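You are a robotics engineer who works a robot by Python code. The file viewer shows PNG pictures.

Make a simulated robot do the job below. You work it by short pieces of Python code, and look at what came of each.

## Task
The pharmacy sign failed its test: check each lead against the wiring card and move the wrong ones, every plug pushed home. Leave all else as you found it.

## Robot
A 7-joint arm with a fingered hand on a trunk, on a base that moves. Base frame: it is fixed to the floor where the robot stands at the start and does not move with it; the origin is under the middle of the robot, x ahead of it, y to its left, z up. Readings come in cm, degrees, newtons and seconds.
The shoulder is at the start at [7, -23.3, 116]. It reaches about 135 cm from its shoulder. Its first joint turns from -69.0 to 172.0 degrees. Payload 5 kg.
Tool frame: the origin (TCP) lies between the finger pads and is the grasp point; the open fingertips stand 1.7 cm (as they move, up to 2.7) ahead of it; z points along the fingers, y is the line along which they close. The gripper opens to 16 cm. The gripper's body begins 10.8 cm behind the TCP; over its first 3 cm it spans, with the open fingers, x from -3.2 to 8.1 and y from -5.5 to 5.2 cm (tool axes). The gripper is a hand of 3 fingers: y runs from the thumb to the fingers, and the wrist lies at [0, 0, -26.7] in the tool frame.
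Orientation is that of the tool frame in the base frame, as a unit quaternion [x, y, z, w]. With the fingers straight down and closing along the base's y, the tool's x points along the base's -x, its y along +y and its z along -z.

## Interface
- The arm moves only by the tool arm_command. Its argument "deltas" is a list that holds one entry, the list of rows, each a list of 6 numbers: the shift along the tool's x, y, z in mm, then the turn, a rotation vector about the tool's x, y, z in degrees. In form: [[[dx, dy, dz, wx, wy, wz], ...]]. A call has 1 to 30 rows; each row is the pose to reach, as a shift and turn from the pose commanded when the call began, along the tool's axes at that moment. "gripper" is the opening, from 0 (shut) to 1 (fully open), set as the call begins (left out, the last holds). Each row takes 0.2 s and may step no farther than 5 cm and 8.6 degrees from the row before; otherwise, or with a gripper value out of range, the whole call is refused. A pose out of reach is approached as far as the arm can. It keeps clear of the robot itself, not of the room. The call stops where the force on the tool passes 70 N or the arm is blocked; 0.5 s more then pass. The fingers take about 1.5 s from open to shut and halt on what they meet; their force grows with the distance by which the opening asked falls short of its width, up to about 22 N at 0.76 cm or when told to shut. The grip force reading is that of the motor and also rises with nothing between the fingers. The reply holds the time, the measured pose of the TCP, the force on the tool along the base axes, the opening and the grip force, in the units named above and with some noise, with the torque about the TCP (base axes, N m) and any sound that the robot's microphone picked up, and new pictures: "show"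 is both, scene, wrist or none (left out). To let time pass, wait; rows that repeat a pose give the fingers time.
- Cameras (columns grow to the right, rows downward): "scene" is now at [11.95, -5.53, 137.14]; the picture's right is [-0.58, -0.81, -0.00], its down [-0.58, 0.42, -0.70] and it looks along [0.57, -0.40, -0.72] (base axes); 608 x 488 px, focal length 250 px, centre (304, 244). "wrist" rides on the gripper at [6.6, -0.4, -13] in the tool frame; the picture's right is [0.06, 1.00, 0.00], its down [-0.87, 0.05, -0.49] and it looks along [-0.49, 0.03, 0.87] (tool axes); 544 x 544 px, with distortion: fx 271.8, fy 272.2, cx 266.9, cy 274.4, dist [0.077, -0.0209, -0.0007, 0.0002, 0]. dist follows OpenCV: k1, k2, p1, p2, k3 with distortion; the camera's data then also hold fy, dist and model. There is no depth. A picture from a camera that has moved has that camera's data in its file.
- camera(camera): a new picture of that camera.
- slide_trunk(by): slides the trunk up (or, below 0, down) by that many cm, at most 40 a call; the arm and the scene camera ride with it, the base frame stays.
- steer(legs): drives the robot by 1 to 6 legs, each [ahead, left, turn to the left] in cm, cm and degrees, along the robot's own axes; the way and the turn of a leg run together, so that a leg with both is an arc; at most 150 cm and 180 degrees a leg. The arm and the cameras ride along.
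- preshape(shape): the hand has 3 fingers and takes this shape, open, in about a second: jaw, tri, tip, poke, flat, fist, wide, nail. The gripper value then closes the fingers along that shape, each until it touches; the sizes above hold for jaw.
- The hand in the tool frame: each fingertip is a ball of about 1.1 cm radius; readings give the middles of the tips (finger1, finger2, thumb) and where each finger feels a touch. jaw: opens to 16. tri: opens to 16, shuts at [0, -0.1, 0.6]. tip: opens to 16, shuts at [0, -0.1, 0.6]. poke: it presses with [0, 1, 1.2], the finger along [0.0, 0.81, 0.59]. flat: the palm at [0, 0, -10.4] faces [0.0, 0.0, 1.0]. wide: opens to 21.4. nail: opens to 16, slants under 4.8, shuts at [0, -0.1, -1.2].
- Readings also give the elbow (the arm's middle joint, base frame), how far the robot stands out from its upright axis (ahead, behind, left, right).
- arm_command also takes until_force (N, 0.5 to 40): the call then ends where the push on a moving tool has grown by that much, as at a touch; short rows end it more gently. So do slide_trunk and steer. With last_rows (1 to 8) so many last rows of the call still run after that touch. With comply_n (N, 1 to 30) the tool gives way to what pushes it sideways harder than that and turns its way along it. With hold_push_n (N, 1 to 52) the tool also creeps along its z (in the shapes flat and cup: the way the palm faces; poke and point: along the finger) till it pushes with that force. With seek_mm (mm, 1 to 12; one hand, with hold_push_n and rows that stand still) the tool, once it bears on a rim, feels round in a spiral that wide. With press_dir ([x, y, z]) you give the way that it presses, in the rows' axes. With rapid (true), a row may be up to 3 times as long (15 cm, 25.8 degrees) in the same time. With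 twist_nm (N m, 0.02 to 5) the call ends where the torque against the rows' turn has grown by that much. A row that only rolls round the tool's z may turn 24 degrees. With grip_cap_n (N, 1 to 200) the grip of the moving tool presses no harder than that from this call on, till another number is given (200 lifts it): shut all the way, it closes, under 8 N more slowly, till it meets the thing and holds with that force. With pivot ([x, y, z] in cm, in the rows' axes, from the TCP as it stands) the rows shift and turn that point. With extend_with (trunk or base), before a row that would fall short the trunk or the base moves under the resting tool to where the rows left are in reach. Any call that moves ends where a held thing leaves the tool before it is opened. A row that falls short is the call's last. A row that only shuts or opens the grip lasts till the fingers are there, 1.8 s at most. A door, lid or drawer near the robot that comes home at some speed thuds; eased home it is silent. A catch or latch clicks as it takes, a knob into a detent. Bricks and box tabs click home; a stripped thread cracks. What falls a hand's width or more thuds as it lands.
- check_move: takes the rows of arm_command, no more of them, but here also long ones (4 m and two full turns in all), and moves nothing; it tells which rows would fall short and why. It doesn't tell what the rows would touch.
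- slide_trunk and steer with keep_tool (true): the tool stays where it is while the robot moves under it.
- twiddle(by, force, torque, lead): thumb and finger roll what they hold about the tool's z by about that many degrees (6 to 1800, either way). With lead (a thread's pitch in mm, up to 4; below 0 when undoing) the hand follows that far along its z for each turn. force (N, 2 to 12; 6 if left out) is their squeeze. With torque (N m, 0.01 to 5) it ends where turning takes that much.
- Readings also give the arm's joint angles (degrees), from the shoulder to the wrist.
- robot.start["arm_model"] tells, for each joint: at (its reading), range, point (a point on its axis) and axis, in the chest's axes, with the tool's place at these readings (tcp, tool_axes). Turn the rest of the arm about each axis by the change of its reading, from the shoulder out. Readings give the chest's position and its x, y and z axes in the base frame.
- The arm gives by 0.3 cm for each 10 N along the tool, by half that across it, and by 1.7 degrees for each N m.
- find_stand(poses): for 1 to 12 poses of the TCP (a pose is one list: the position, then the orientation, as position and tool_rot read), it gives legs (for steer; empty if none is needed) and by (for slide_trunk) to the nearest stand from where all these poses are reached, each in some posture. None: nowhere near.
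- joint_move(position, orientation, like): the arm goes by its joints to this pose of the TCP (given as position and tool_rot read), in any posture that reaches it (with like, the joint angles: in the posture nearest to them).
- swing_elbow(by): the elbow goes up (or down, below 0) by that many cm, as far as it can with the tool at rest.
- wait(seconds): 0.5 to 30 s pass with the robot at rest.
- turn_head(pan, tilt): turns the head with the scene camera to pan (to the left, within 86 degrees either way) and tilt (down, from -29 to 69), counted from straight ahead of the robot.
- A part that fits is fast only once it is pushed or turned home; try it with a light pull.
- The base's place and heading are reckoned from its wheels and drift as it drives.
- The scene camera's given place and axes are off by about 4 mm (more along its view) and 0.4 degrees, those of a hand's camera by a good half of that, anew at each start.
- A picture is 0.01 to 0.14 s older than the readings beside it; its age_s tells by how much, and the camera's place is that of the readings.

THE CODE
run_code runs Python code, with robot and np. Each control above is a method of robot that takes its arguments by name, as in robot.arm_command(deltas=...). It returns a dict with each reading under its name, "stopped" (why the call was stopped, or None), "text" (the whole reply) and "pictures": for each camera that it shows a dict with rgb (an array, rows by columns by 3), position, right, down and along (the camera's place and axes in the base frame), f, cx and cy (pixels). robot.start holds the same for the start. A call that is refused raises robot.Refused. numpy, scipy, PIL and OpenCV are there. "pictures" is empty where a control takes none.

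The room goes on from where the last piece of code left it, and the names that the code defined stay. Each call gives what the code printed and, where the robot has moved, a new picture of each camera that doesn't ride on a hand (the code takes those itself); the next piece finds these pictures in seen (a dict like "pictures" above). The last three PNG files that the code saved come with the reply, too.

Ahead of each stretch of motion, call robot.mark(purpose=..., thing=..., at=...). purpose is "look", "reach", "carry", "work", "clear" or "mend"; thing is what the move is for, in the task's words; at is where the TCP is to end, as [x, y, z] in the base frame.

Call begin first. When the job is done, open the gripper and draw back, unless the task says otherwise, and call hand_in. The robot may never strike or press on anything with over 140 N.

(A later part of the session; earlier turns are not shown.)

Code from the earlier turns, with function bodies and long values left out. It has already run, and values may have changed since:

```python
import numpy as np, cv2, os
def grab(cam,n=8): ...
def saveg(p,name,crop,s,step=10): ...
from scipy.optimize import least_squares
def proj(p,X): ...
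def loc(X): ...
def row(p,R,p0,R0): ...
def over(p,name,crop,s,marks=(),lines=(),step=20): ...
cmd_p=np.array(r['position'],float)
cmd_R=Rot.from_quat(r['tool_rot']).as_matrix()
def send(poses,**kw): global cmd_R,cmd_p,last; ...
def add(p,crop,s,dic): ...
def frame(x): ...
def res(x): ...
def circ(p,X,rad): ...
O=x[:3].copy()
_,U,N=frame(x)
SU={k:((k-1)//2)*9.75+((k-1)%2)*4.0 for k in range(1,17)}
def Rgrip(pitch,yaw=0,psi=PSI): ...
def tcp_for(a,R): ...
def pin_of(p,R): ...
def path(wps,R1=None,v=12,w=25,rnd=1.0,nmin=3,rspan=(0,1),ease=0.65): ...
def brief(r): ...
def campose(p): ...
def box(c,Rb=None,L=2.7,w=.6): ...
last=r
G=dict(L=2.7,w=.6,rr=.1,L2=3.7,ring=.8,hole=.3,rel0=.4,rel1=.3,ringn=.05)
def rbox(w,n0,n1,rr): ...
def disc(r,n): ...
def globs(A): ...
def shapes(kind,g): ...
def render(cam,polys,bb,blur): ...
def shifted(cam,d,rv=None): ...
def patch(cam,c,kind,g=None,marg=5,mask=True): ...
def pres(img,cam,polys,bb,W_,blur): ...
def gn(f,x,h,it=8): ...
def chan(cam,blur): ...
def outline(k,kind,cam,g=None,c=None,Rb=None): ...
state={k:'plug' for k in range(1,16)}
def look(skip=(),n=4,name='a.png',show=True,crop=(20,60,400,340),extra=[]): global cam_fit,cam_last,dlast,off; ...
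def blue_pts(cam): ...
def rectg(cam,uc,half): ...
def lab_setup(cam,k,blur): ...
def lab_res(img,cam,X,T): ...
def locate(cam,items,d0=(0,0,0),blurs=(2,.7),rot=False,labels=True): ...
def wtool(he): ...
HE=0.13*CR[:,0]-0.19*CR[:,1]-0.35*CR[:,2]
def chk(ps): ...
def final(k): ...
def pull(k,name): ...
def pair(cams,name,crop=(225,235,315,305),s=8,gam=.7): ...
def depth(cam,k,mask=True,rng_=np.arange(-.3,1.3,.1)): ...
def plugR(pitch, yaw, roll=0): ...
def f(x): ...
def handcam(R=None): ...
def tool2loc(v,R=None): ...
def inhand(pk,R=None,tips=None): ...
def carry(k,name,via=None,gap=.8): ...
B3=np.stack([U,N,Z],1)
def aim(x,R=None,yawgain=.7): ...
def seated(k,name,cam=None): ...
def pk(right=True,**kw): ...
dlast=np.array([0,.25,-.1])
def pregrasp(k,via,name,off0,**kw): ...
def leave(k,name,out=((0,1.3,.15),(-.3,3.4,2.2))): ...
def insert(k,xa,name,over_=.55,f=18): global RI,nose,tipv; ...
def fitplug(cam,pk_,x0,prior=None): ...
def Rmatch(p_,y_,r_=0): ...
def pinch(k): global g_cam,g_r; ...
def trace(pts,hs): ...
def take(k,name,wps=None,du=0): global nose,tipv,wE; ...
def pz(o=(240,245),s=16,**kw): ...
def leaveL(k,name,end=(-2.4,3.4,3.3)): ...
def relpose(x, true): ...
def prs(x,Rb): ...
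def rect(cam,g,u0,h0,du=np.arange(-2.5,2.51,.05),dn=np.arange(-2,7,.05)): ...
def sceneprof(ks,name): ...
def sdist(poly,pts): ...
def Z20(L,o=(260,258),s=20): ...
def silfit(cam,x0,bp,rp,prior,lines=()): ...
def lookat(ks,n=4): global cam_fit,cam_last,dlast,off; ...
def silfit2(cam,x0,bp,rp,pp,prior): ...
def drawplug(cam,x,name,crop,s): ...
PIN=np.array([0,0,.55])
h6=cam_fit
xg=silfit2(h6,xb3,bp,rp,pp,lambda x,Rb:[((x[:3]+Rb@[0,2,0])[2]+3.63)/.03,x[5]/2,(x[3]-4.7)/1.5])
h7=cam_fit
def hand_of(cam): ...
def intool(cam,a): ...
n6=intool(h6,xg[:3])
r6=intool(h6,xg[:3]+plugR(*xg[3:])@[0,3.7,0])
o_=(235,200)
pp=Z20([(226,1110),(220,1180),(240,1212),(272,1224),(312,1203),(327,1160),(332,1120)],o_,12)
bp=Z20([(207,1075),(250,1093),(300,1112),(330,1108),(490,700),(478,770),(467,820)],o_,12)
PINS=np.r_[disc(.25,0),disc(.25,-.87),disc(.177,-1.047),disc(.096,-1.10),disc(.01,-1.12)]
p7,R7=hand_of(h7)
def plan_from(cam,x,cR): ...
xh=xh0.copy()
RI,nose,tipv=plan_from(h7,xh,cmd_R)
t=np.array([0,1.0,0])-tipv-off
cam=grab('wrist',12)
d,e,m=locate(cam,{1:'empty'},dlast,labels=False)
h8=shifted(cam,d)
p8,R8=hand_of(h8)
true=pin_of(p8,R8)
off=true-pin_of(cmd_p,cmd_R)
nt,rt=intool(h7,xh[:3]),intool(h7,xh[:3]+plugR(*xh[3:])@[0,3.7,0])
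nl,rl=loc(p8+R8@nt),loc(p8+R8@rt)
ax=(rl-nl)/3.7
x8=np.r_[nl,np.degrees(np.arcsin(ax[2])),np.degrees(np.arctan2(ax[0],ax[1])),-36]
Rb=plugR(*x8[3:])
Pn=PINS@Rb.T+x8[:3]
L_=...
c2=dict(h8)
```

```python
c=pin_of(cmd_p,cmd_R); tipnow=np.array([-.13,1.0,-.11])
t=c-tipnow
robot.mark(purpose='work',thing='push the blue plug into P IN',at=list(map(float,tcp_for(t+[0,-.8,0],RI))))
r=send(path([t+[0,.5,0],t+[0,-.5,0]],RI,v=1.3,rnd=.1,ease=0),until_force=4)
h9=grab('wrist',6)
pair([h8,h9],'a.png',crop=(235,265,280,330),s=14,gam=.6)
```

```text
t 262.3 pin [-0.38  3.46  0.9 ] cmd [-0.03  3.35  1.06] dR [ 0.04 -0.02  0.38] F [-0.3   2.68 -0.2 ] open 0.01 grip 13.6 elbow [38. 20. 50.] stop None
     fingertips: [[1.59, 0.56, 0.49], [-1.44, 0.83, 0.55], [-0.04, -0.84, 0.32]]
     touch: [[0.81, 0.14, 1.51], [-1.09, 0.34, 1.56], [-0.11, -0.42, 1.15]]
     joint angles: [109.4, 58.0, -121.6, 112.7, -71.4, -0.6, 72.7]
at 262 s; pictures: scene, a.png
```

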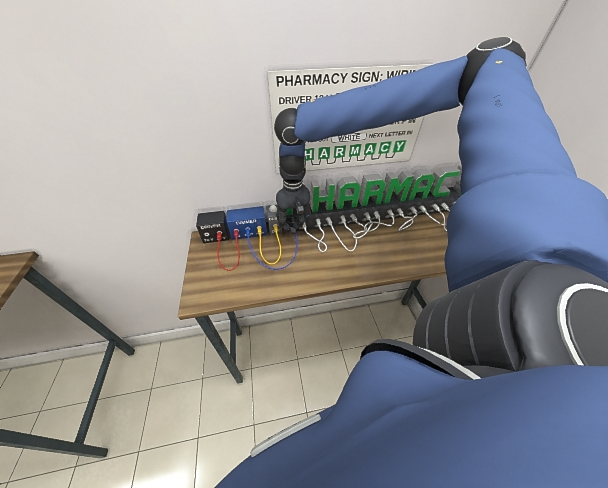

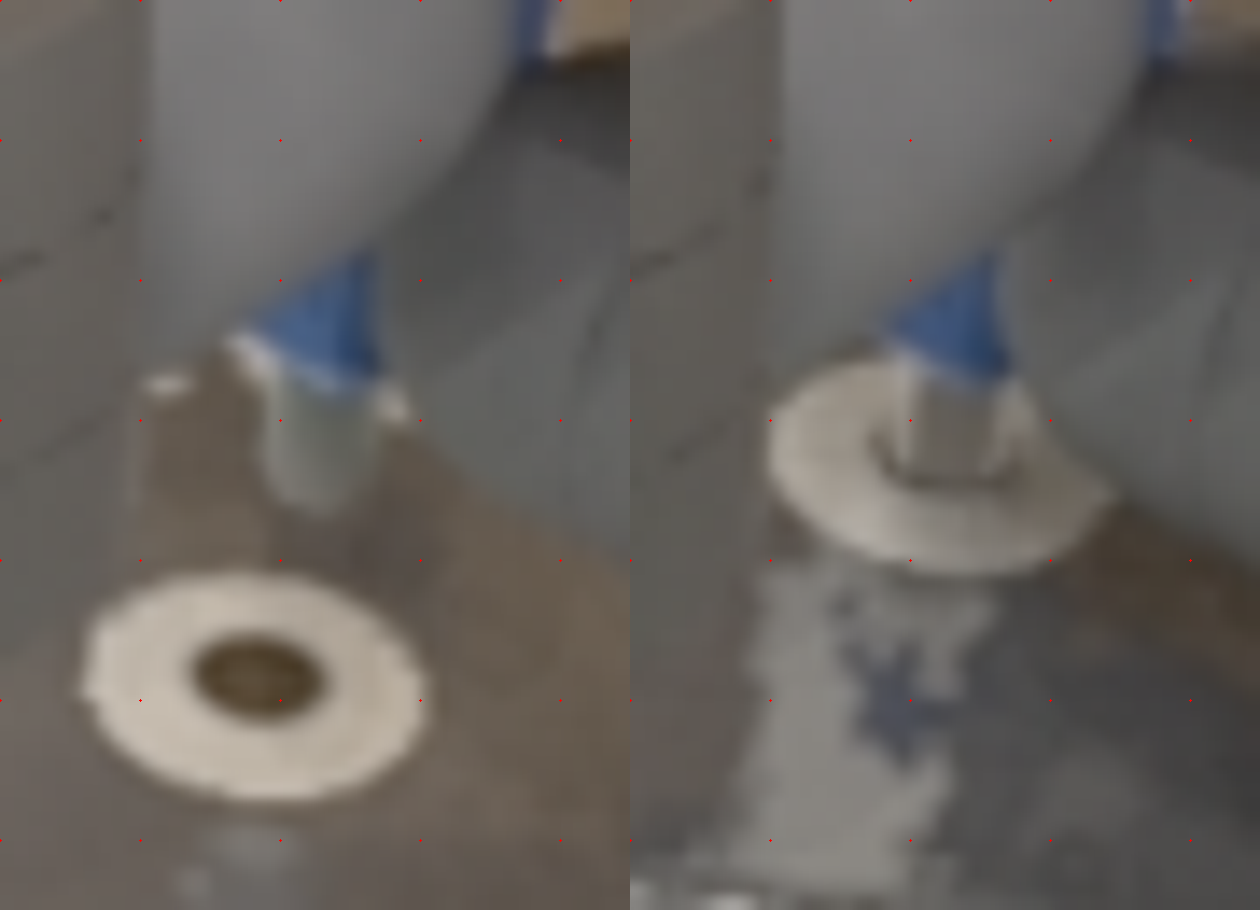

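```python
c=pin_of(cmd_p,cmd_R)
ps=path([c+[0,-1.3,0]],RI,v=1.4,rnd=0,ease=0); ps.append((ps[-1][0]+.5*N,RI))
r=send(ps,until_force=17,last_rows=1,grip_cap_n=200)
h10=grab('wrist',6)
pair([h9,h10],'a.png',crop=(235,255,285,320),s=13,gam=.6)
saveg(h10,'b.png',(120,180,420,420),4,20)
```

```text
t 263.7 pin [-0.29  2.77  0.91] cmd [-0.03  2.55  1.06] dR [0.19 0.19 0.52] F [1.82 3.9  0.9 ] open 0.01 grip 22.4 elbow [38. 20. 50.] stop None
     fingertips: [[1.5, 0.53, 0.5], [-1.44, 0.83, 0.55], [0.09, -0.78, 0.25]]
     touch: [[0.99, 0.21, 1.43], [-1.22, 0.41, 1.47], [-0.21, -0.47, 1.19]]
     joint angles: [109.0, 57.7, -121.3, 111.3, -71.6, 0.0, 71.8]
     heard: snap
at 264 s; pictures: scene, a.png, b.png
```

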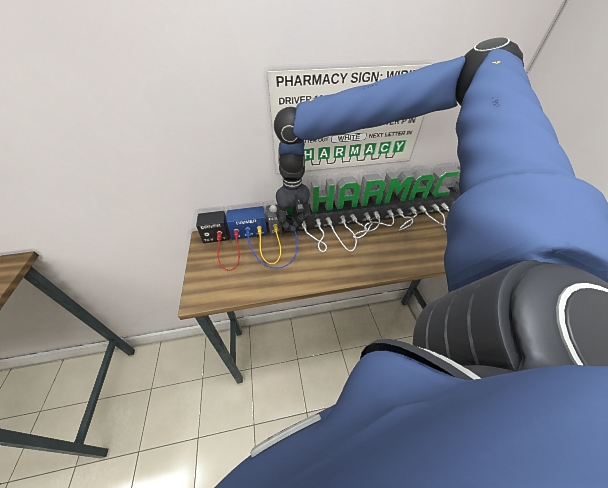

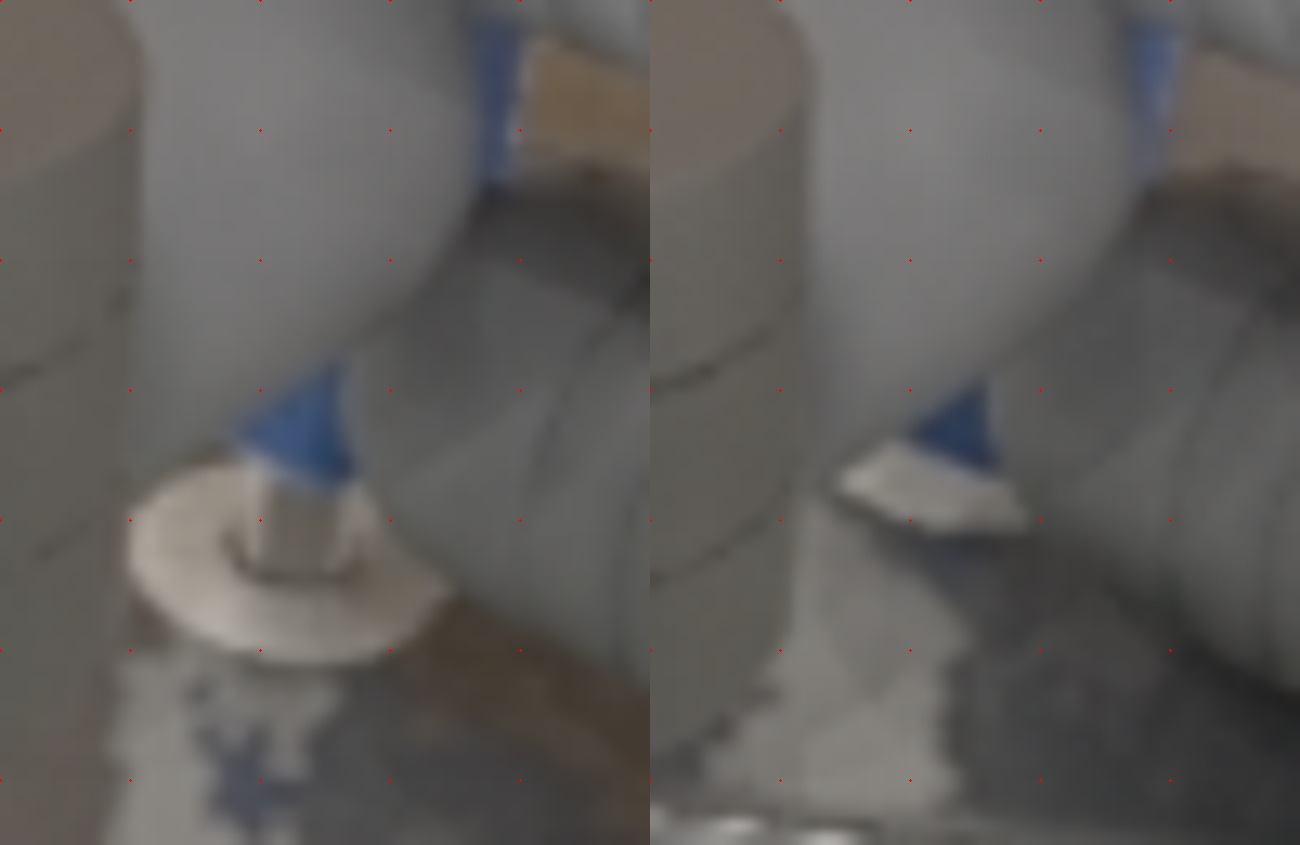

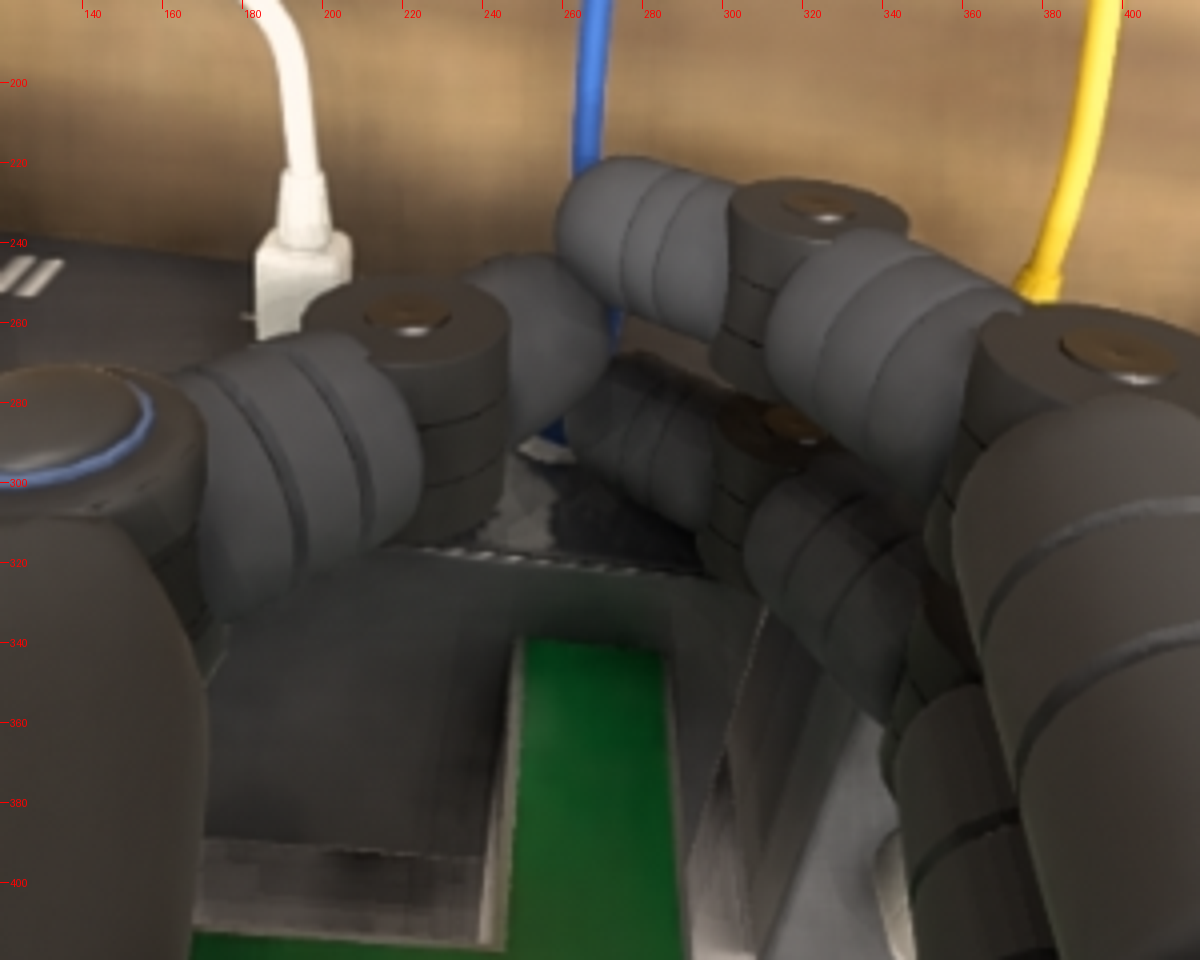

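```python
state[1]='plug'
robot.mark(purpose='clear',thing='blue plug in P IN',at=list(map(float,tcp_for([-14,14,5],RI))))
c=pin_of(cmd_p,cmd_R)
send(path([c+[0,.25,0]],RI,nmin=2,v=5),gripper=.075)
send(chk(path([c+[0,.45,1.2],c+[0,1.6,3.2]],RI,v=5,rnd=.3)))
h11=grab('wrist',4)
over(h11,'a.png',(130,230,420,400),4,[],[],20)
```

```text
t 264.6 pin [-0.21  2.82  0.91] cmd [-0.03  2.8   1.06] dR [ 0.01 -0.13  0.5 ] F [ 0.64  1.14 -0.4 ] open 1.31 grip 0.0 elbow [38. 20. 50.] stop None
     fingertips: [[1.48, 1.61, 0.63], [-1.52, 1.7, 0.62], [0.03, -1.88, 0.5]]
     joint angles: [109.1, 57.9, -121.3, 111.9, -71.5, -0.5, 72.1]
t 265.8 pin [-0.31  4.21  4.1 ] cmd [-0.03  4.15  4.26] dR [-0.1  -0.11  0.38] F [-0.07 -0.63 -0.4 ] open 1.21 grip 0.1 elbow [38. 21. 52.] stop None
     fingertips: [[1.48, 1.61, 0.63], [-1.52, 1.7, 0.62], [-0.04, -1.71, 0.46]]
     joint angles: [112.0, 58.6, -120.7, 114.6, -73.8, 1.0, 74.0]
at 266 s; pictures: scene, a.png
```

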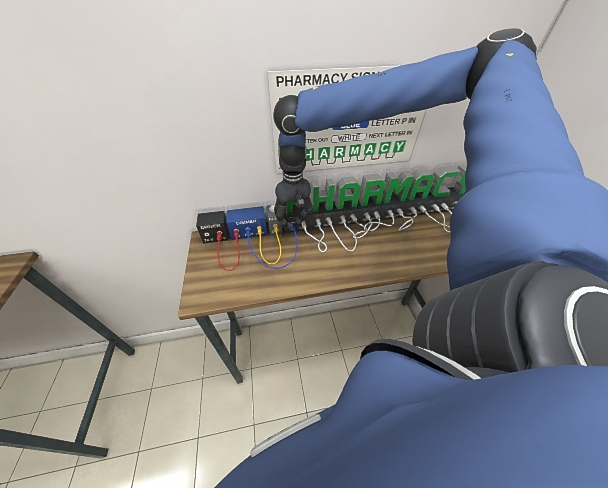

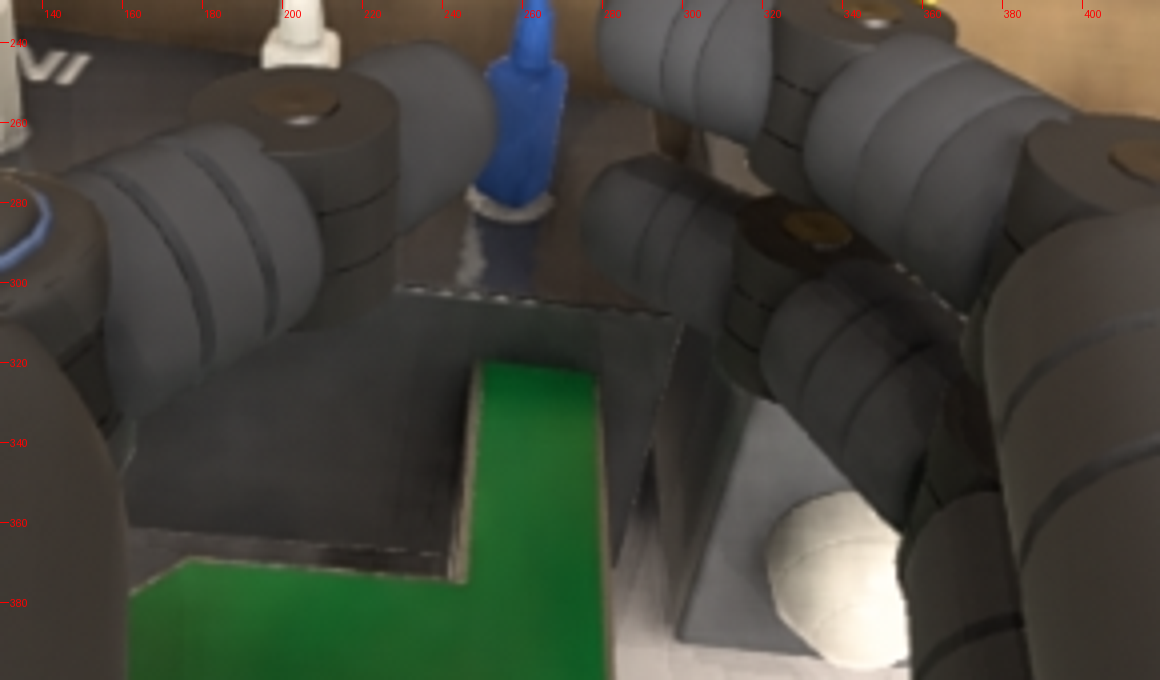

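```python
state[1]='plug'
cam=grab('wrist',10)
d,e,m=locate(cam,{2:'plug',3:'plug',4:'plug'},(.05,.05,.05)); hc_=shifted(cam,d); print(d,e,m)
L_=sum([outline(k_,'plug',hc_) for k_ in (2,3)],[])+outline(1,'plug',hc_,Rb=plugR(0,0,-36))
over(hc_,'a.png',(235,215,290,295),14,[],L_,10)
pair([hc_],'b.png',crop=(235,215,290,295),s=14,gam=.7)
over(hc_,'c.png',(40,150,240,300),6,[],L_+outline(4,'plug',hc_),20)
```

```text
[ 0.55 -0.49 -0.71] 0.7584695464773974 (2, 3)
at 266 s; pictures: a.png, b.png, c.png
```

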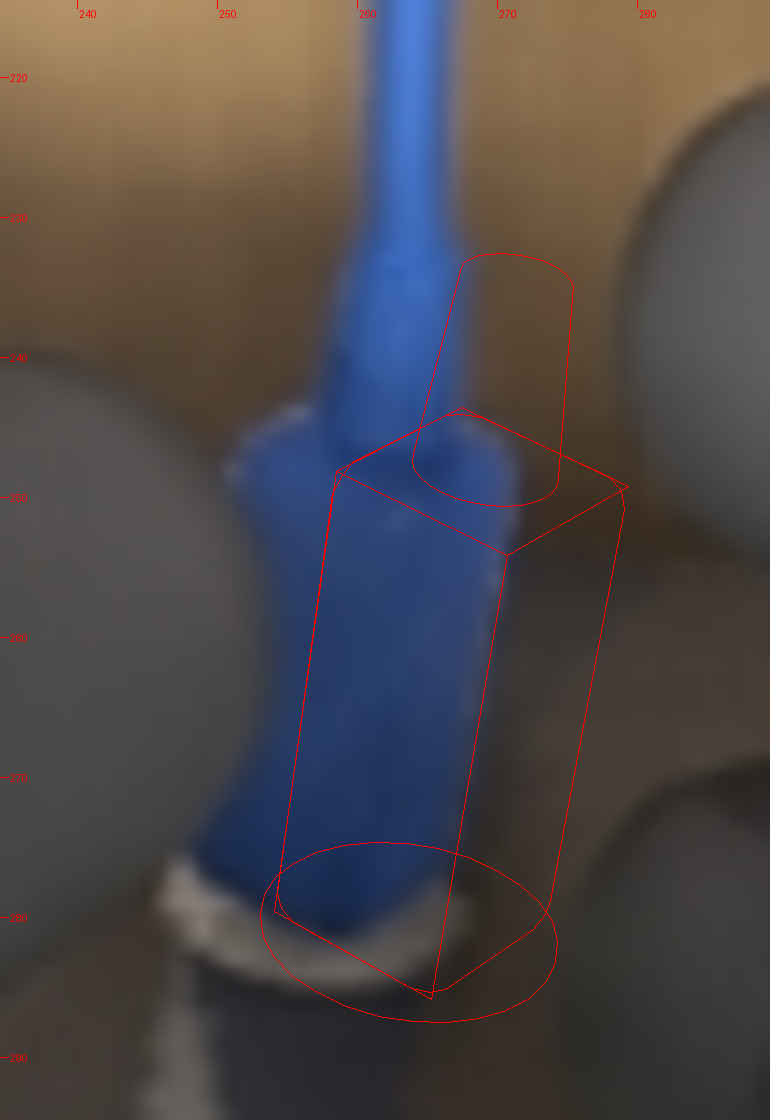

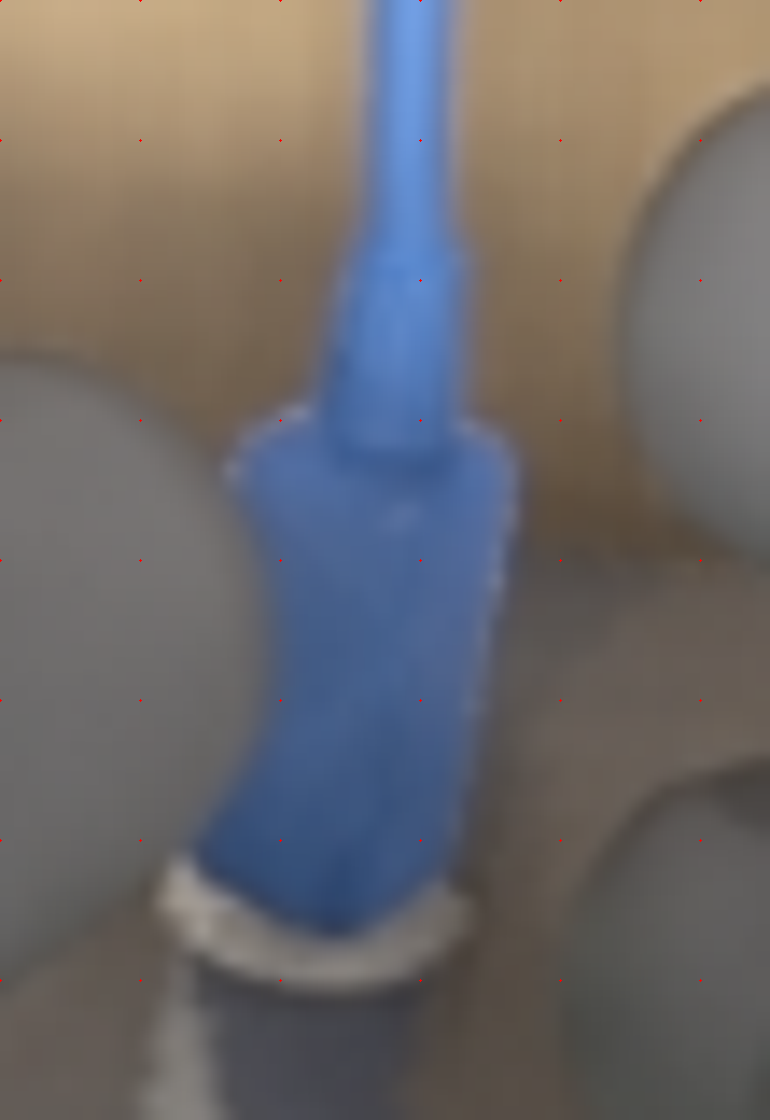

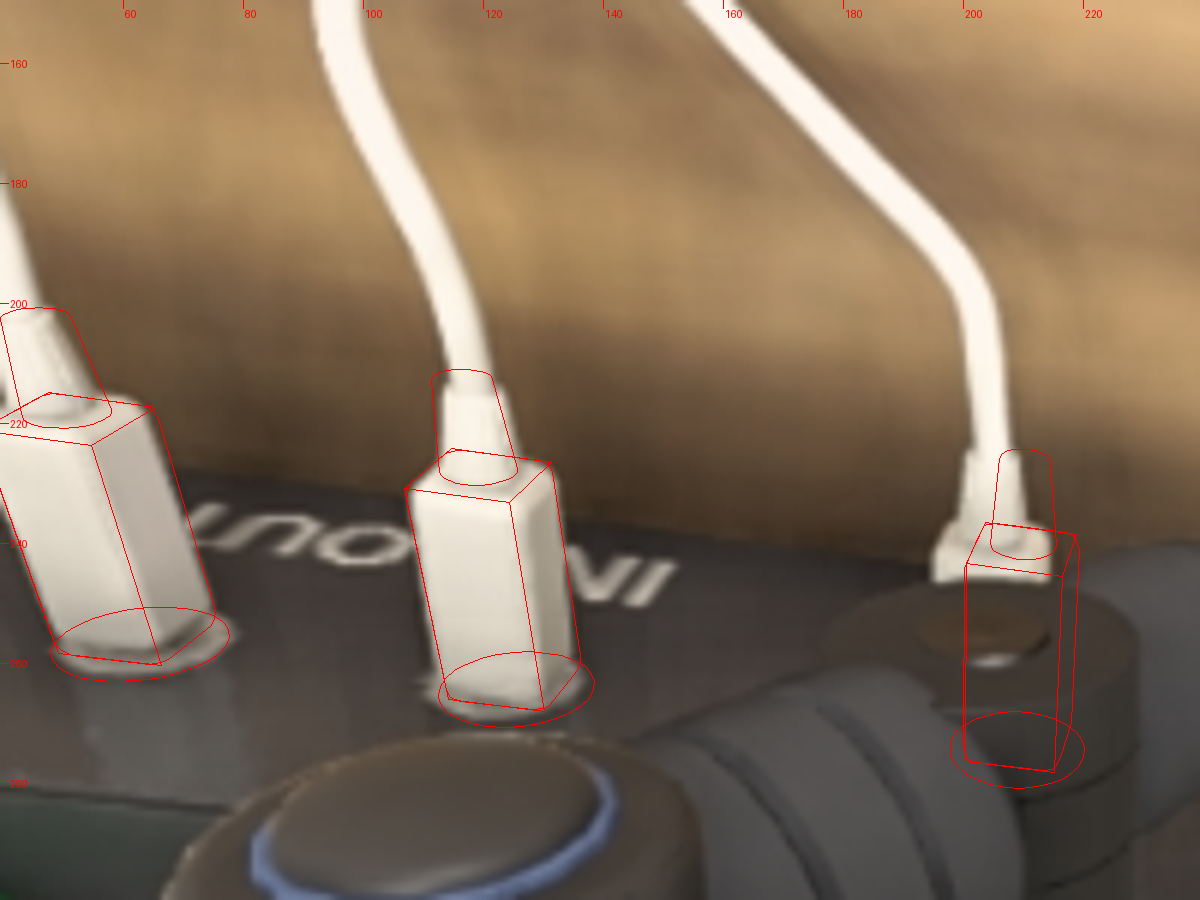

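```python
cam=grab('wrist',16)
pair([cam],'a.png',crop=(25,195,145,280),s=11,gam=1.)
print(loc(cam['position']))
```

```text
[ 0.68 11.97 17.16]
at 266 s; pictures: a.png
```

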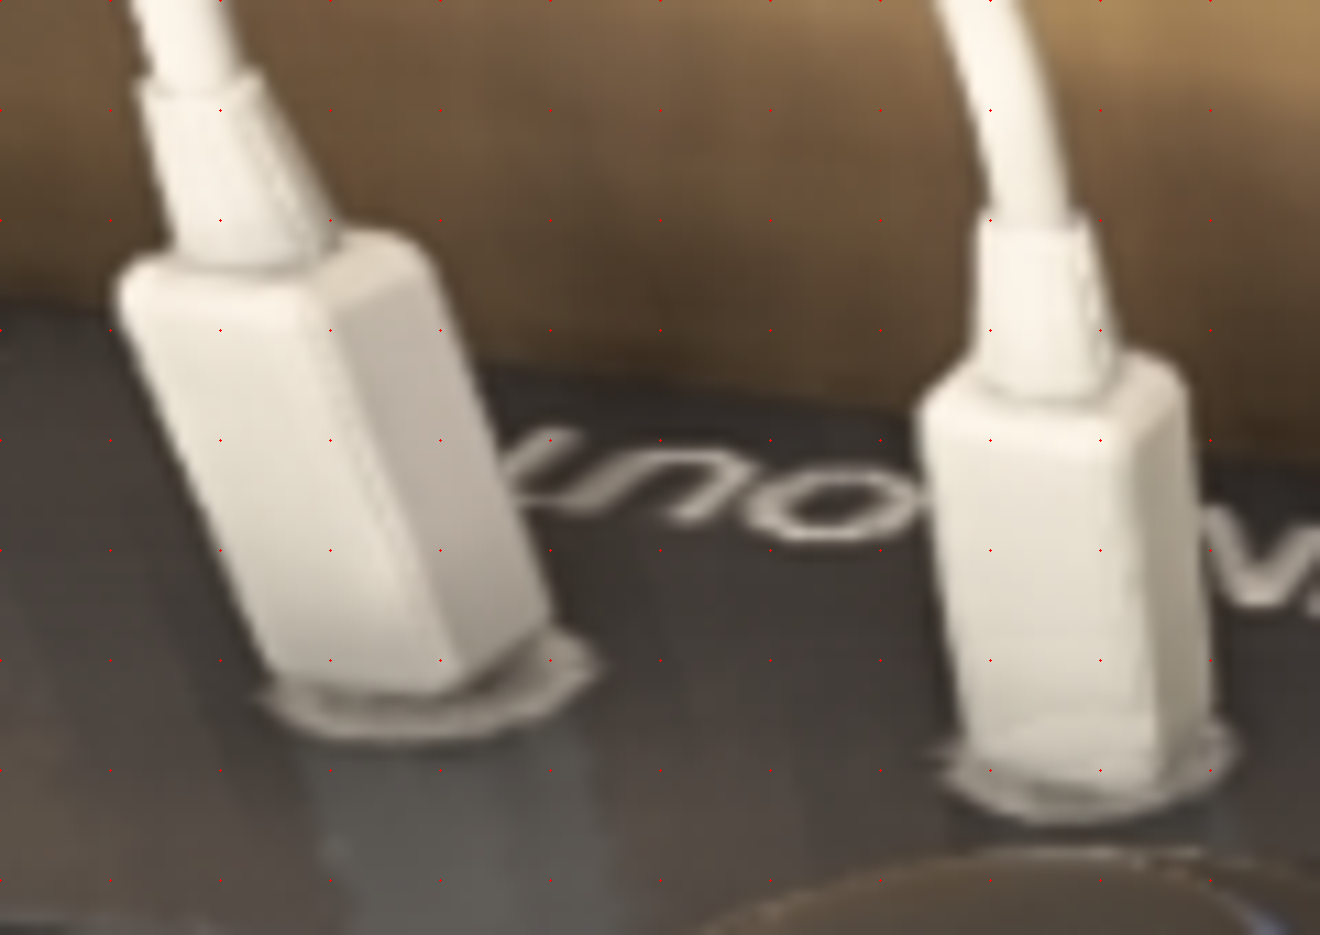

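```python
A=lambda L: Z20(L,(25,195),11); Bz=lambda L: Z20(L,(235,215),14)
rings={4:A([(262,697),(300,727),(350,740),(420,742),(500,728),(560,700),(603,665),(565,630)]),
       3:A([(960,795),(1020,817),(1090,822),(1160,808),(1215,778),(1240,745)]),
       1:Bz([(158,900),(185,945),(240,977),(310,992),(380,985),(440,955),(472,915),(445,880)])}
RING=shapes('empty',G)[0]
def fr(d):
    c=shifted(cam,d); return np.concatenate([sdist(proj(c,globs(RING+[SU[k_],0,0])),q) for k_,q in rings.items()])
s=least_squares(lambda d: fr(d-1),np.ones(3),diff_step=1e-2); dd=s.x-1; cR=shifted(cam,dd); print(dd,np.sqrt(np.mean(s.fun**2)))
data={4:(A([(117,300),(160,410),(220,550),(265,655),(280,678),(350,688),(440,693),(465,688),(510,655),(552,620),(520,510),(480,385),(435,265),(410,235),(360,228),(135,262)]),A([(140,85),(155,160),(172,235),(262,75),(300,150),(335,220)]),0),
      3:(A([(920,415),(932,550),(955,700),(970,760),(1050,775),(1140,790),(1165,780),(1213,730),(1205,600),(1187,400),(1160,358),(950,375)]),A([(980,215),(977,340),(1088,218),(1118,335)]),0),
      1:(Bz([(225,470),(250,432),(300,408),(470,420),(515,455),(515,520),(495,620),(478,740),(455,860),(400,910),(340,940),(270,915),(195,860)]),Bz([(347,260),(320,380),(468,255),(462,390)]),-36)}
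LL=[]
for k_,(bp,rp,ro) in data.items():
    x=silfit2(cR,[SU[k_],.1,0,0,0,ro],bp,rp,[],lambda x,Rb,k_=k_:list(((x[:3]+Rb@[0,-.5,0])[[0,2]]-[SU[k_],0])/.03))
    LL+=outline(k_,'free',cR,c=x[:3],Rb=plugR(*x[3:]))+outline(k_,'empty',cR)
over(cR,'a.png',(25,195,295,295),5,[],LL,20)
```

```text
[ 0.07 -0.06  0.01] 0.5829667654291935
nose [13.78  0.1   0.  ] ang [-1.66  4.23 -2.84] tip [13.69 -1.05  0.04] rms 0.73 sd [0.02 0.04 0.03 1.86 1.48 2.87]
nose [ 9.74 -0.    0.  ] ang [-1.37 -2.33 -6.9 ] tip [ 9.78 -1.15  0.03] rms 1.08 sd [0.02 0.05 0.04 2.4  1.17 2.72]
nose [-0.    0.16  0.01] ang [ -0.62   0.14 -39.46] tip [-0.01 -0.99  0.02] rms 0.68 sd [0.02 0.05 0.04 2.33 0.38 3.22]
at 266 s; pictures: a.png
```

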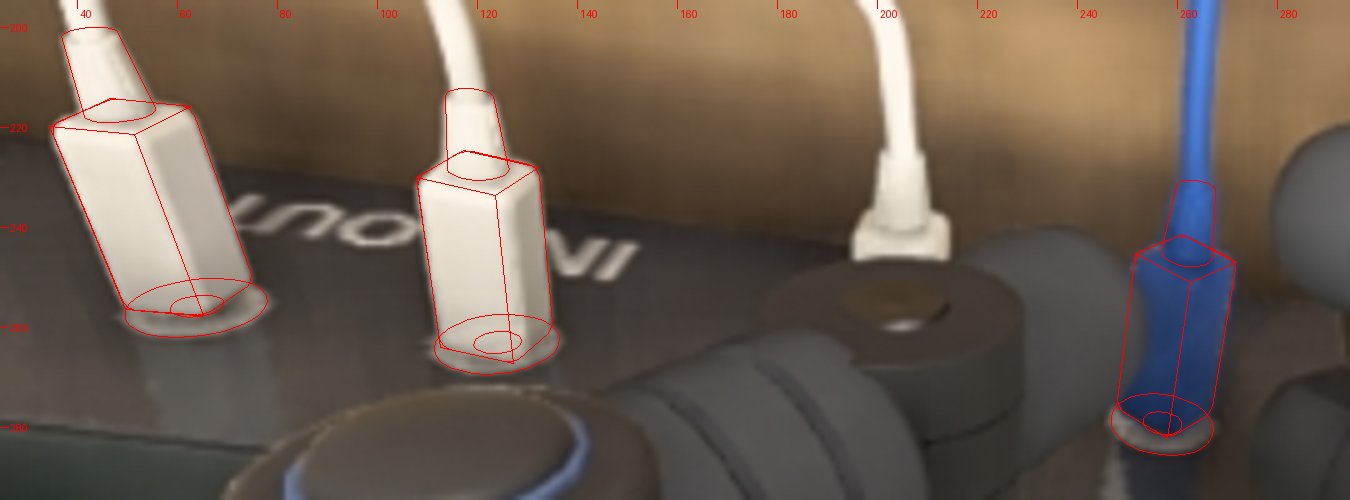

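```python
p_,R_=hand_of(cR); true=pin_of(p_,R_); off=true-pin_of(cmd_p,cmd_R); print(true,off)
f2=loc(O+RI@(np.array([-1.5,1.26,.6])-PIN)); print(f2)
t=np.array([0,5.35,.2])-f2-off
robot.mark(purpose='reach',thing='boot of the blue plug in P IN',at=list(map(float,tcp_for(t+off,RI))))
send(chk(path([t+[-.2,0,2.0],t],RI,v=4,rnd=.7)),gripper=.02)
cam=grab('wrist',6); d,e,m=locate(cam,{2:'plug',3:'plug'},dd); c12=shifted(cam,d); print(d,e,m)
p_,R_=hand_of(c12); print('f2',loc(p_+R_@np.array(last['fingertips'][1])))
over(c12,'a.png',(150,200,380,400),5,[],outline(1,'plug',c12,Rb=plugR(0,0,-39))+outline(2,'plug',c12),20)
```

```text
[-0.15  4.03  3.98] [-0.12 -0.12 -0.29]
[-1.36 -1.41  0.05]
t 267.4 pin [1.24 6.82 0.37] cmd [1.48 6.88 0.44] dR [-0.1  -0.11  0.38] F [0.26 0.32 0.7 ] open 0.29 grip 0.1 elbow [40. 22. 50.] stop None
     fingertips: [[1.54, 1.19, 0.61], [-1.53, 1.16, 0.67], [0.0, -1.34, 0.49]]
     joint angles: [109.4, 60.6, -122.0, 117.6, -71.7, -2.9, 74.8]
[ 0.09 -0.42 -0.49] 0.6089933805281044 (1, 1)
f2 [ 0.18  4.64 -0.21]
at 267 s; pictures: scene, a.png
```

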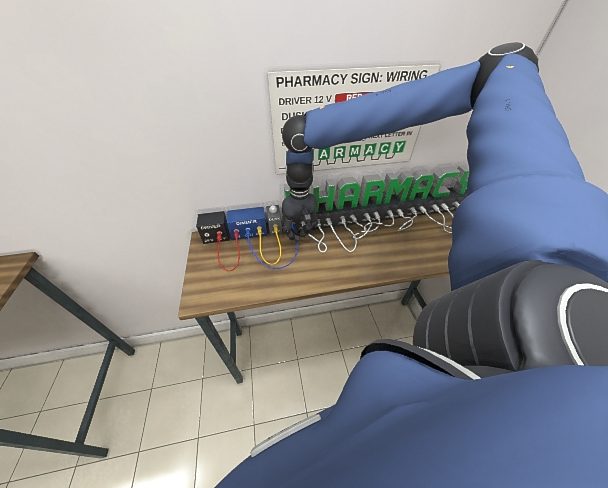

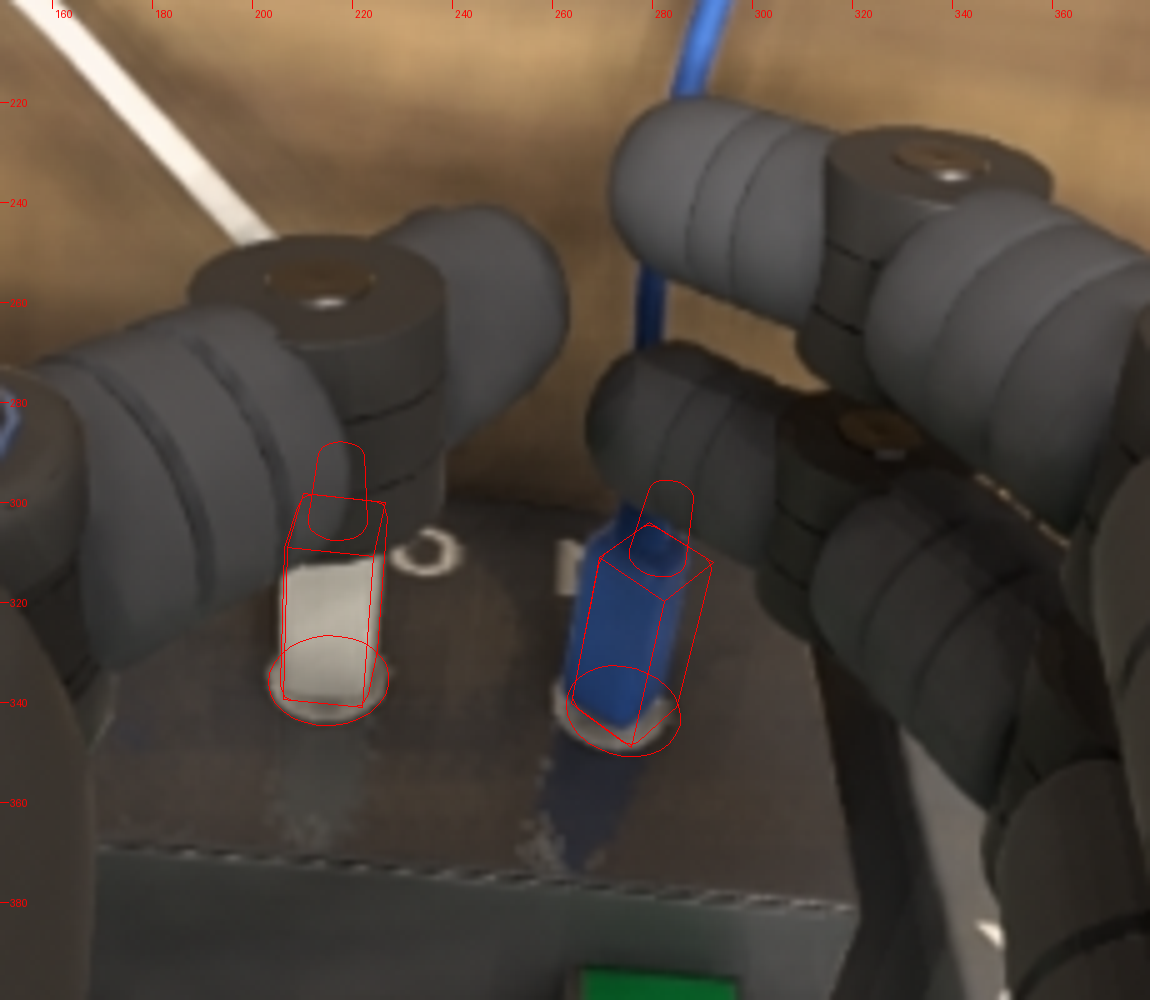

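```python
c=pin_of(cmd_p,cmd_R)
robot.mark(purpose='work',thing='press the blue plug fully home in P IN',at=list(map(float,tcp_for(c+off+[.05,-.6,0],RI))))
ps=path([c+[.08,-1.25,0]],RI,v=1.5,rnd=0,ease=0); ps.append((ps[-1][0]+.9*N,RI))
r=send(ps,until_force=13,last_rows=1)
c13=grab('wrist',8)
pair([c12,c13],'a.png',crop=(195,285,300,360),s=7,gam=.8)
```

```text
t 269.0 pin [1.23 6.46 0.21] cmd [1.23 6.46 0.21] dR [0. 0. 0.] F [0.43 5.65 1.  ] open 0.36 grip 0.1 elbow [40. 21. 50.] stop stopped in row 6: the force on the tool changed by as much as was asked; the commanded pose now lies on the row's line, as far along as the tool got
     fingertips: [[1.54, 1.19, 0.61], [-1.53, 1.16, 0.67], [0.0, -1.34, 0.49]]
     touch: [-, [-2.44, 1.22, 1.06], -]
     joint angles: [109.0, 60.5, -121.8, 116.8, -71.7, -2.5, 74.0]
     stopped in row 6: the force on the tool changed by as much as was asked; the commanded pose now lies on the row's line, as far along as the tool got
at 269 s; pictures: scene, a.png
```

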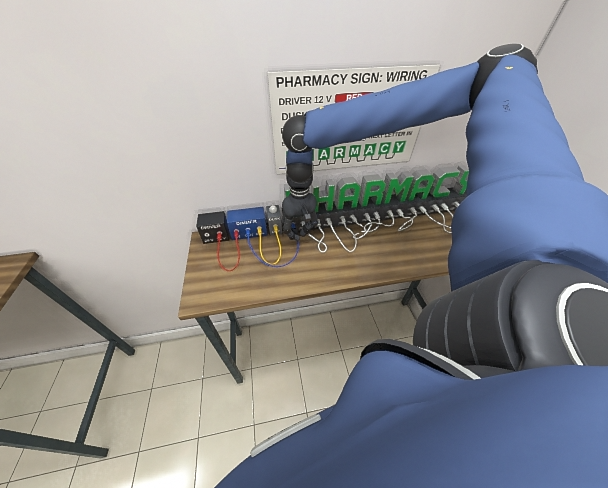

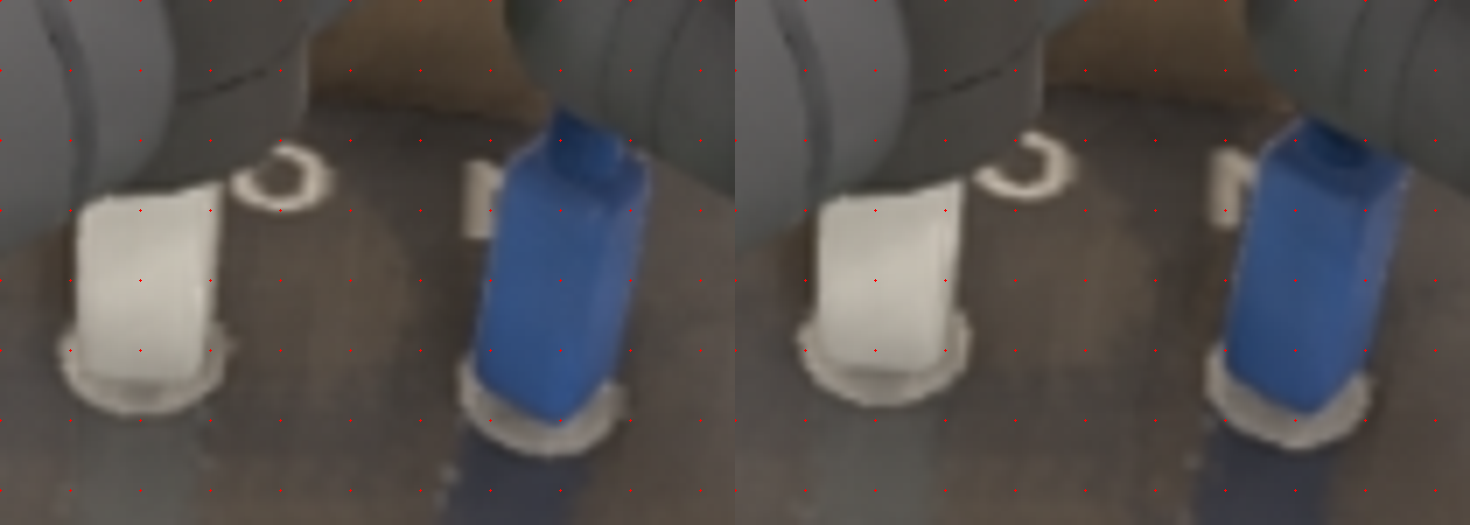

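```python
c=pin_of(cmd_p,cmd_R)
robot.mark(purpose='clear',thing='blue plug in P IN',at=list(map(float,tcp_for([0,8.5,4.5],RI))))
ps=path([c+[0,.9,.5],c+[-.6,2.0,4.0]],RI,v=6,rnd=.4)
RL=Rgrip(6,0,0.)
tgt=[-19,15.5,5]
print(robot.check_move(deltas=[[list(map(float,row(p,R,cmd_p,cmd_R))) for p,R in ps+[(tcp_for(tgt,RL),RL)]]])['text'])
send(ps)
robot.mark(purpose='look',thing='red, yellow and blue plugs at the driver and dimmer',at=list(map(float,tcp_for(tgt,RL))))
send(chk(path([[-3,11,6],tgt],RL,v=12,rnd=1.5)),gripper=1.0)
v1=grab('wrist',8); saveg(v1,'a.png',(0,0,544,544),2,40); saveg(v1,'b.png',(110,290,430,470),4,20)
```

```text
every row is in reach
fingertips at the last pose, as now bent (base frame): [[62.5, -1.2, 91.3], [65.2, -2.5, 91.6], [62.8, -4.1, 91.6]]
t 270.2 pin [0.82 8.22 4.31] cmd [0.63 8.46 4.21] dR [ 0.25 -0.18  0.05] F [ 0.99 -0.24  0.  ] open 0.29 grip 0.1 elbow [40. 22. 51.] stop None
     fingertips: [[1.54, 1.19, 0.61], [-1.53, 1.16, 0.67], [0.0, -1.34, 0.49]]
     joint angles: [111.9, 61.3, -119.5, 120.3, -75.5, -0.5, 77.5]
t 272.5 pin [-18.95  15.47   4.94] cmd [-19.   15.5   5. ] dR [-0.23 -0.17  0.01] F [ 0.23 -0.22  0.1 ] open 15.92 grip 0.1 elbow [21. 14. 55.] stop None
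     fingertips: [[1.47, 9.11, 0.63], [-1.43, 9.09, 0.59], [-0.02, -9.22, 0.49]]
     joint angles: [109.2, 39.0, -116.5, 122.1, -72.2, -1.0, 105.3]
at 272 s; pictures: scene, a.png, b.png
```

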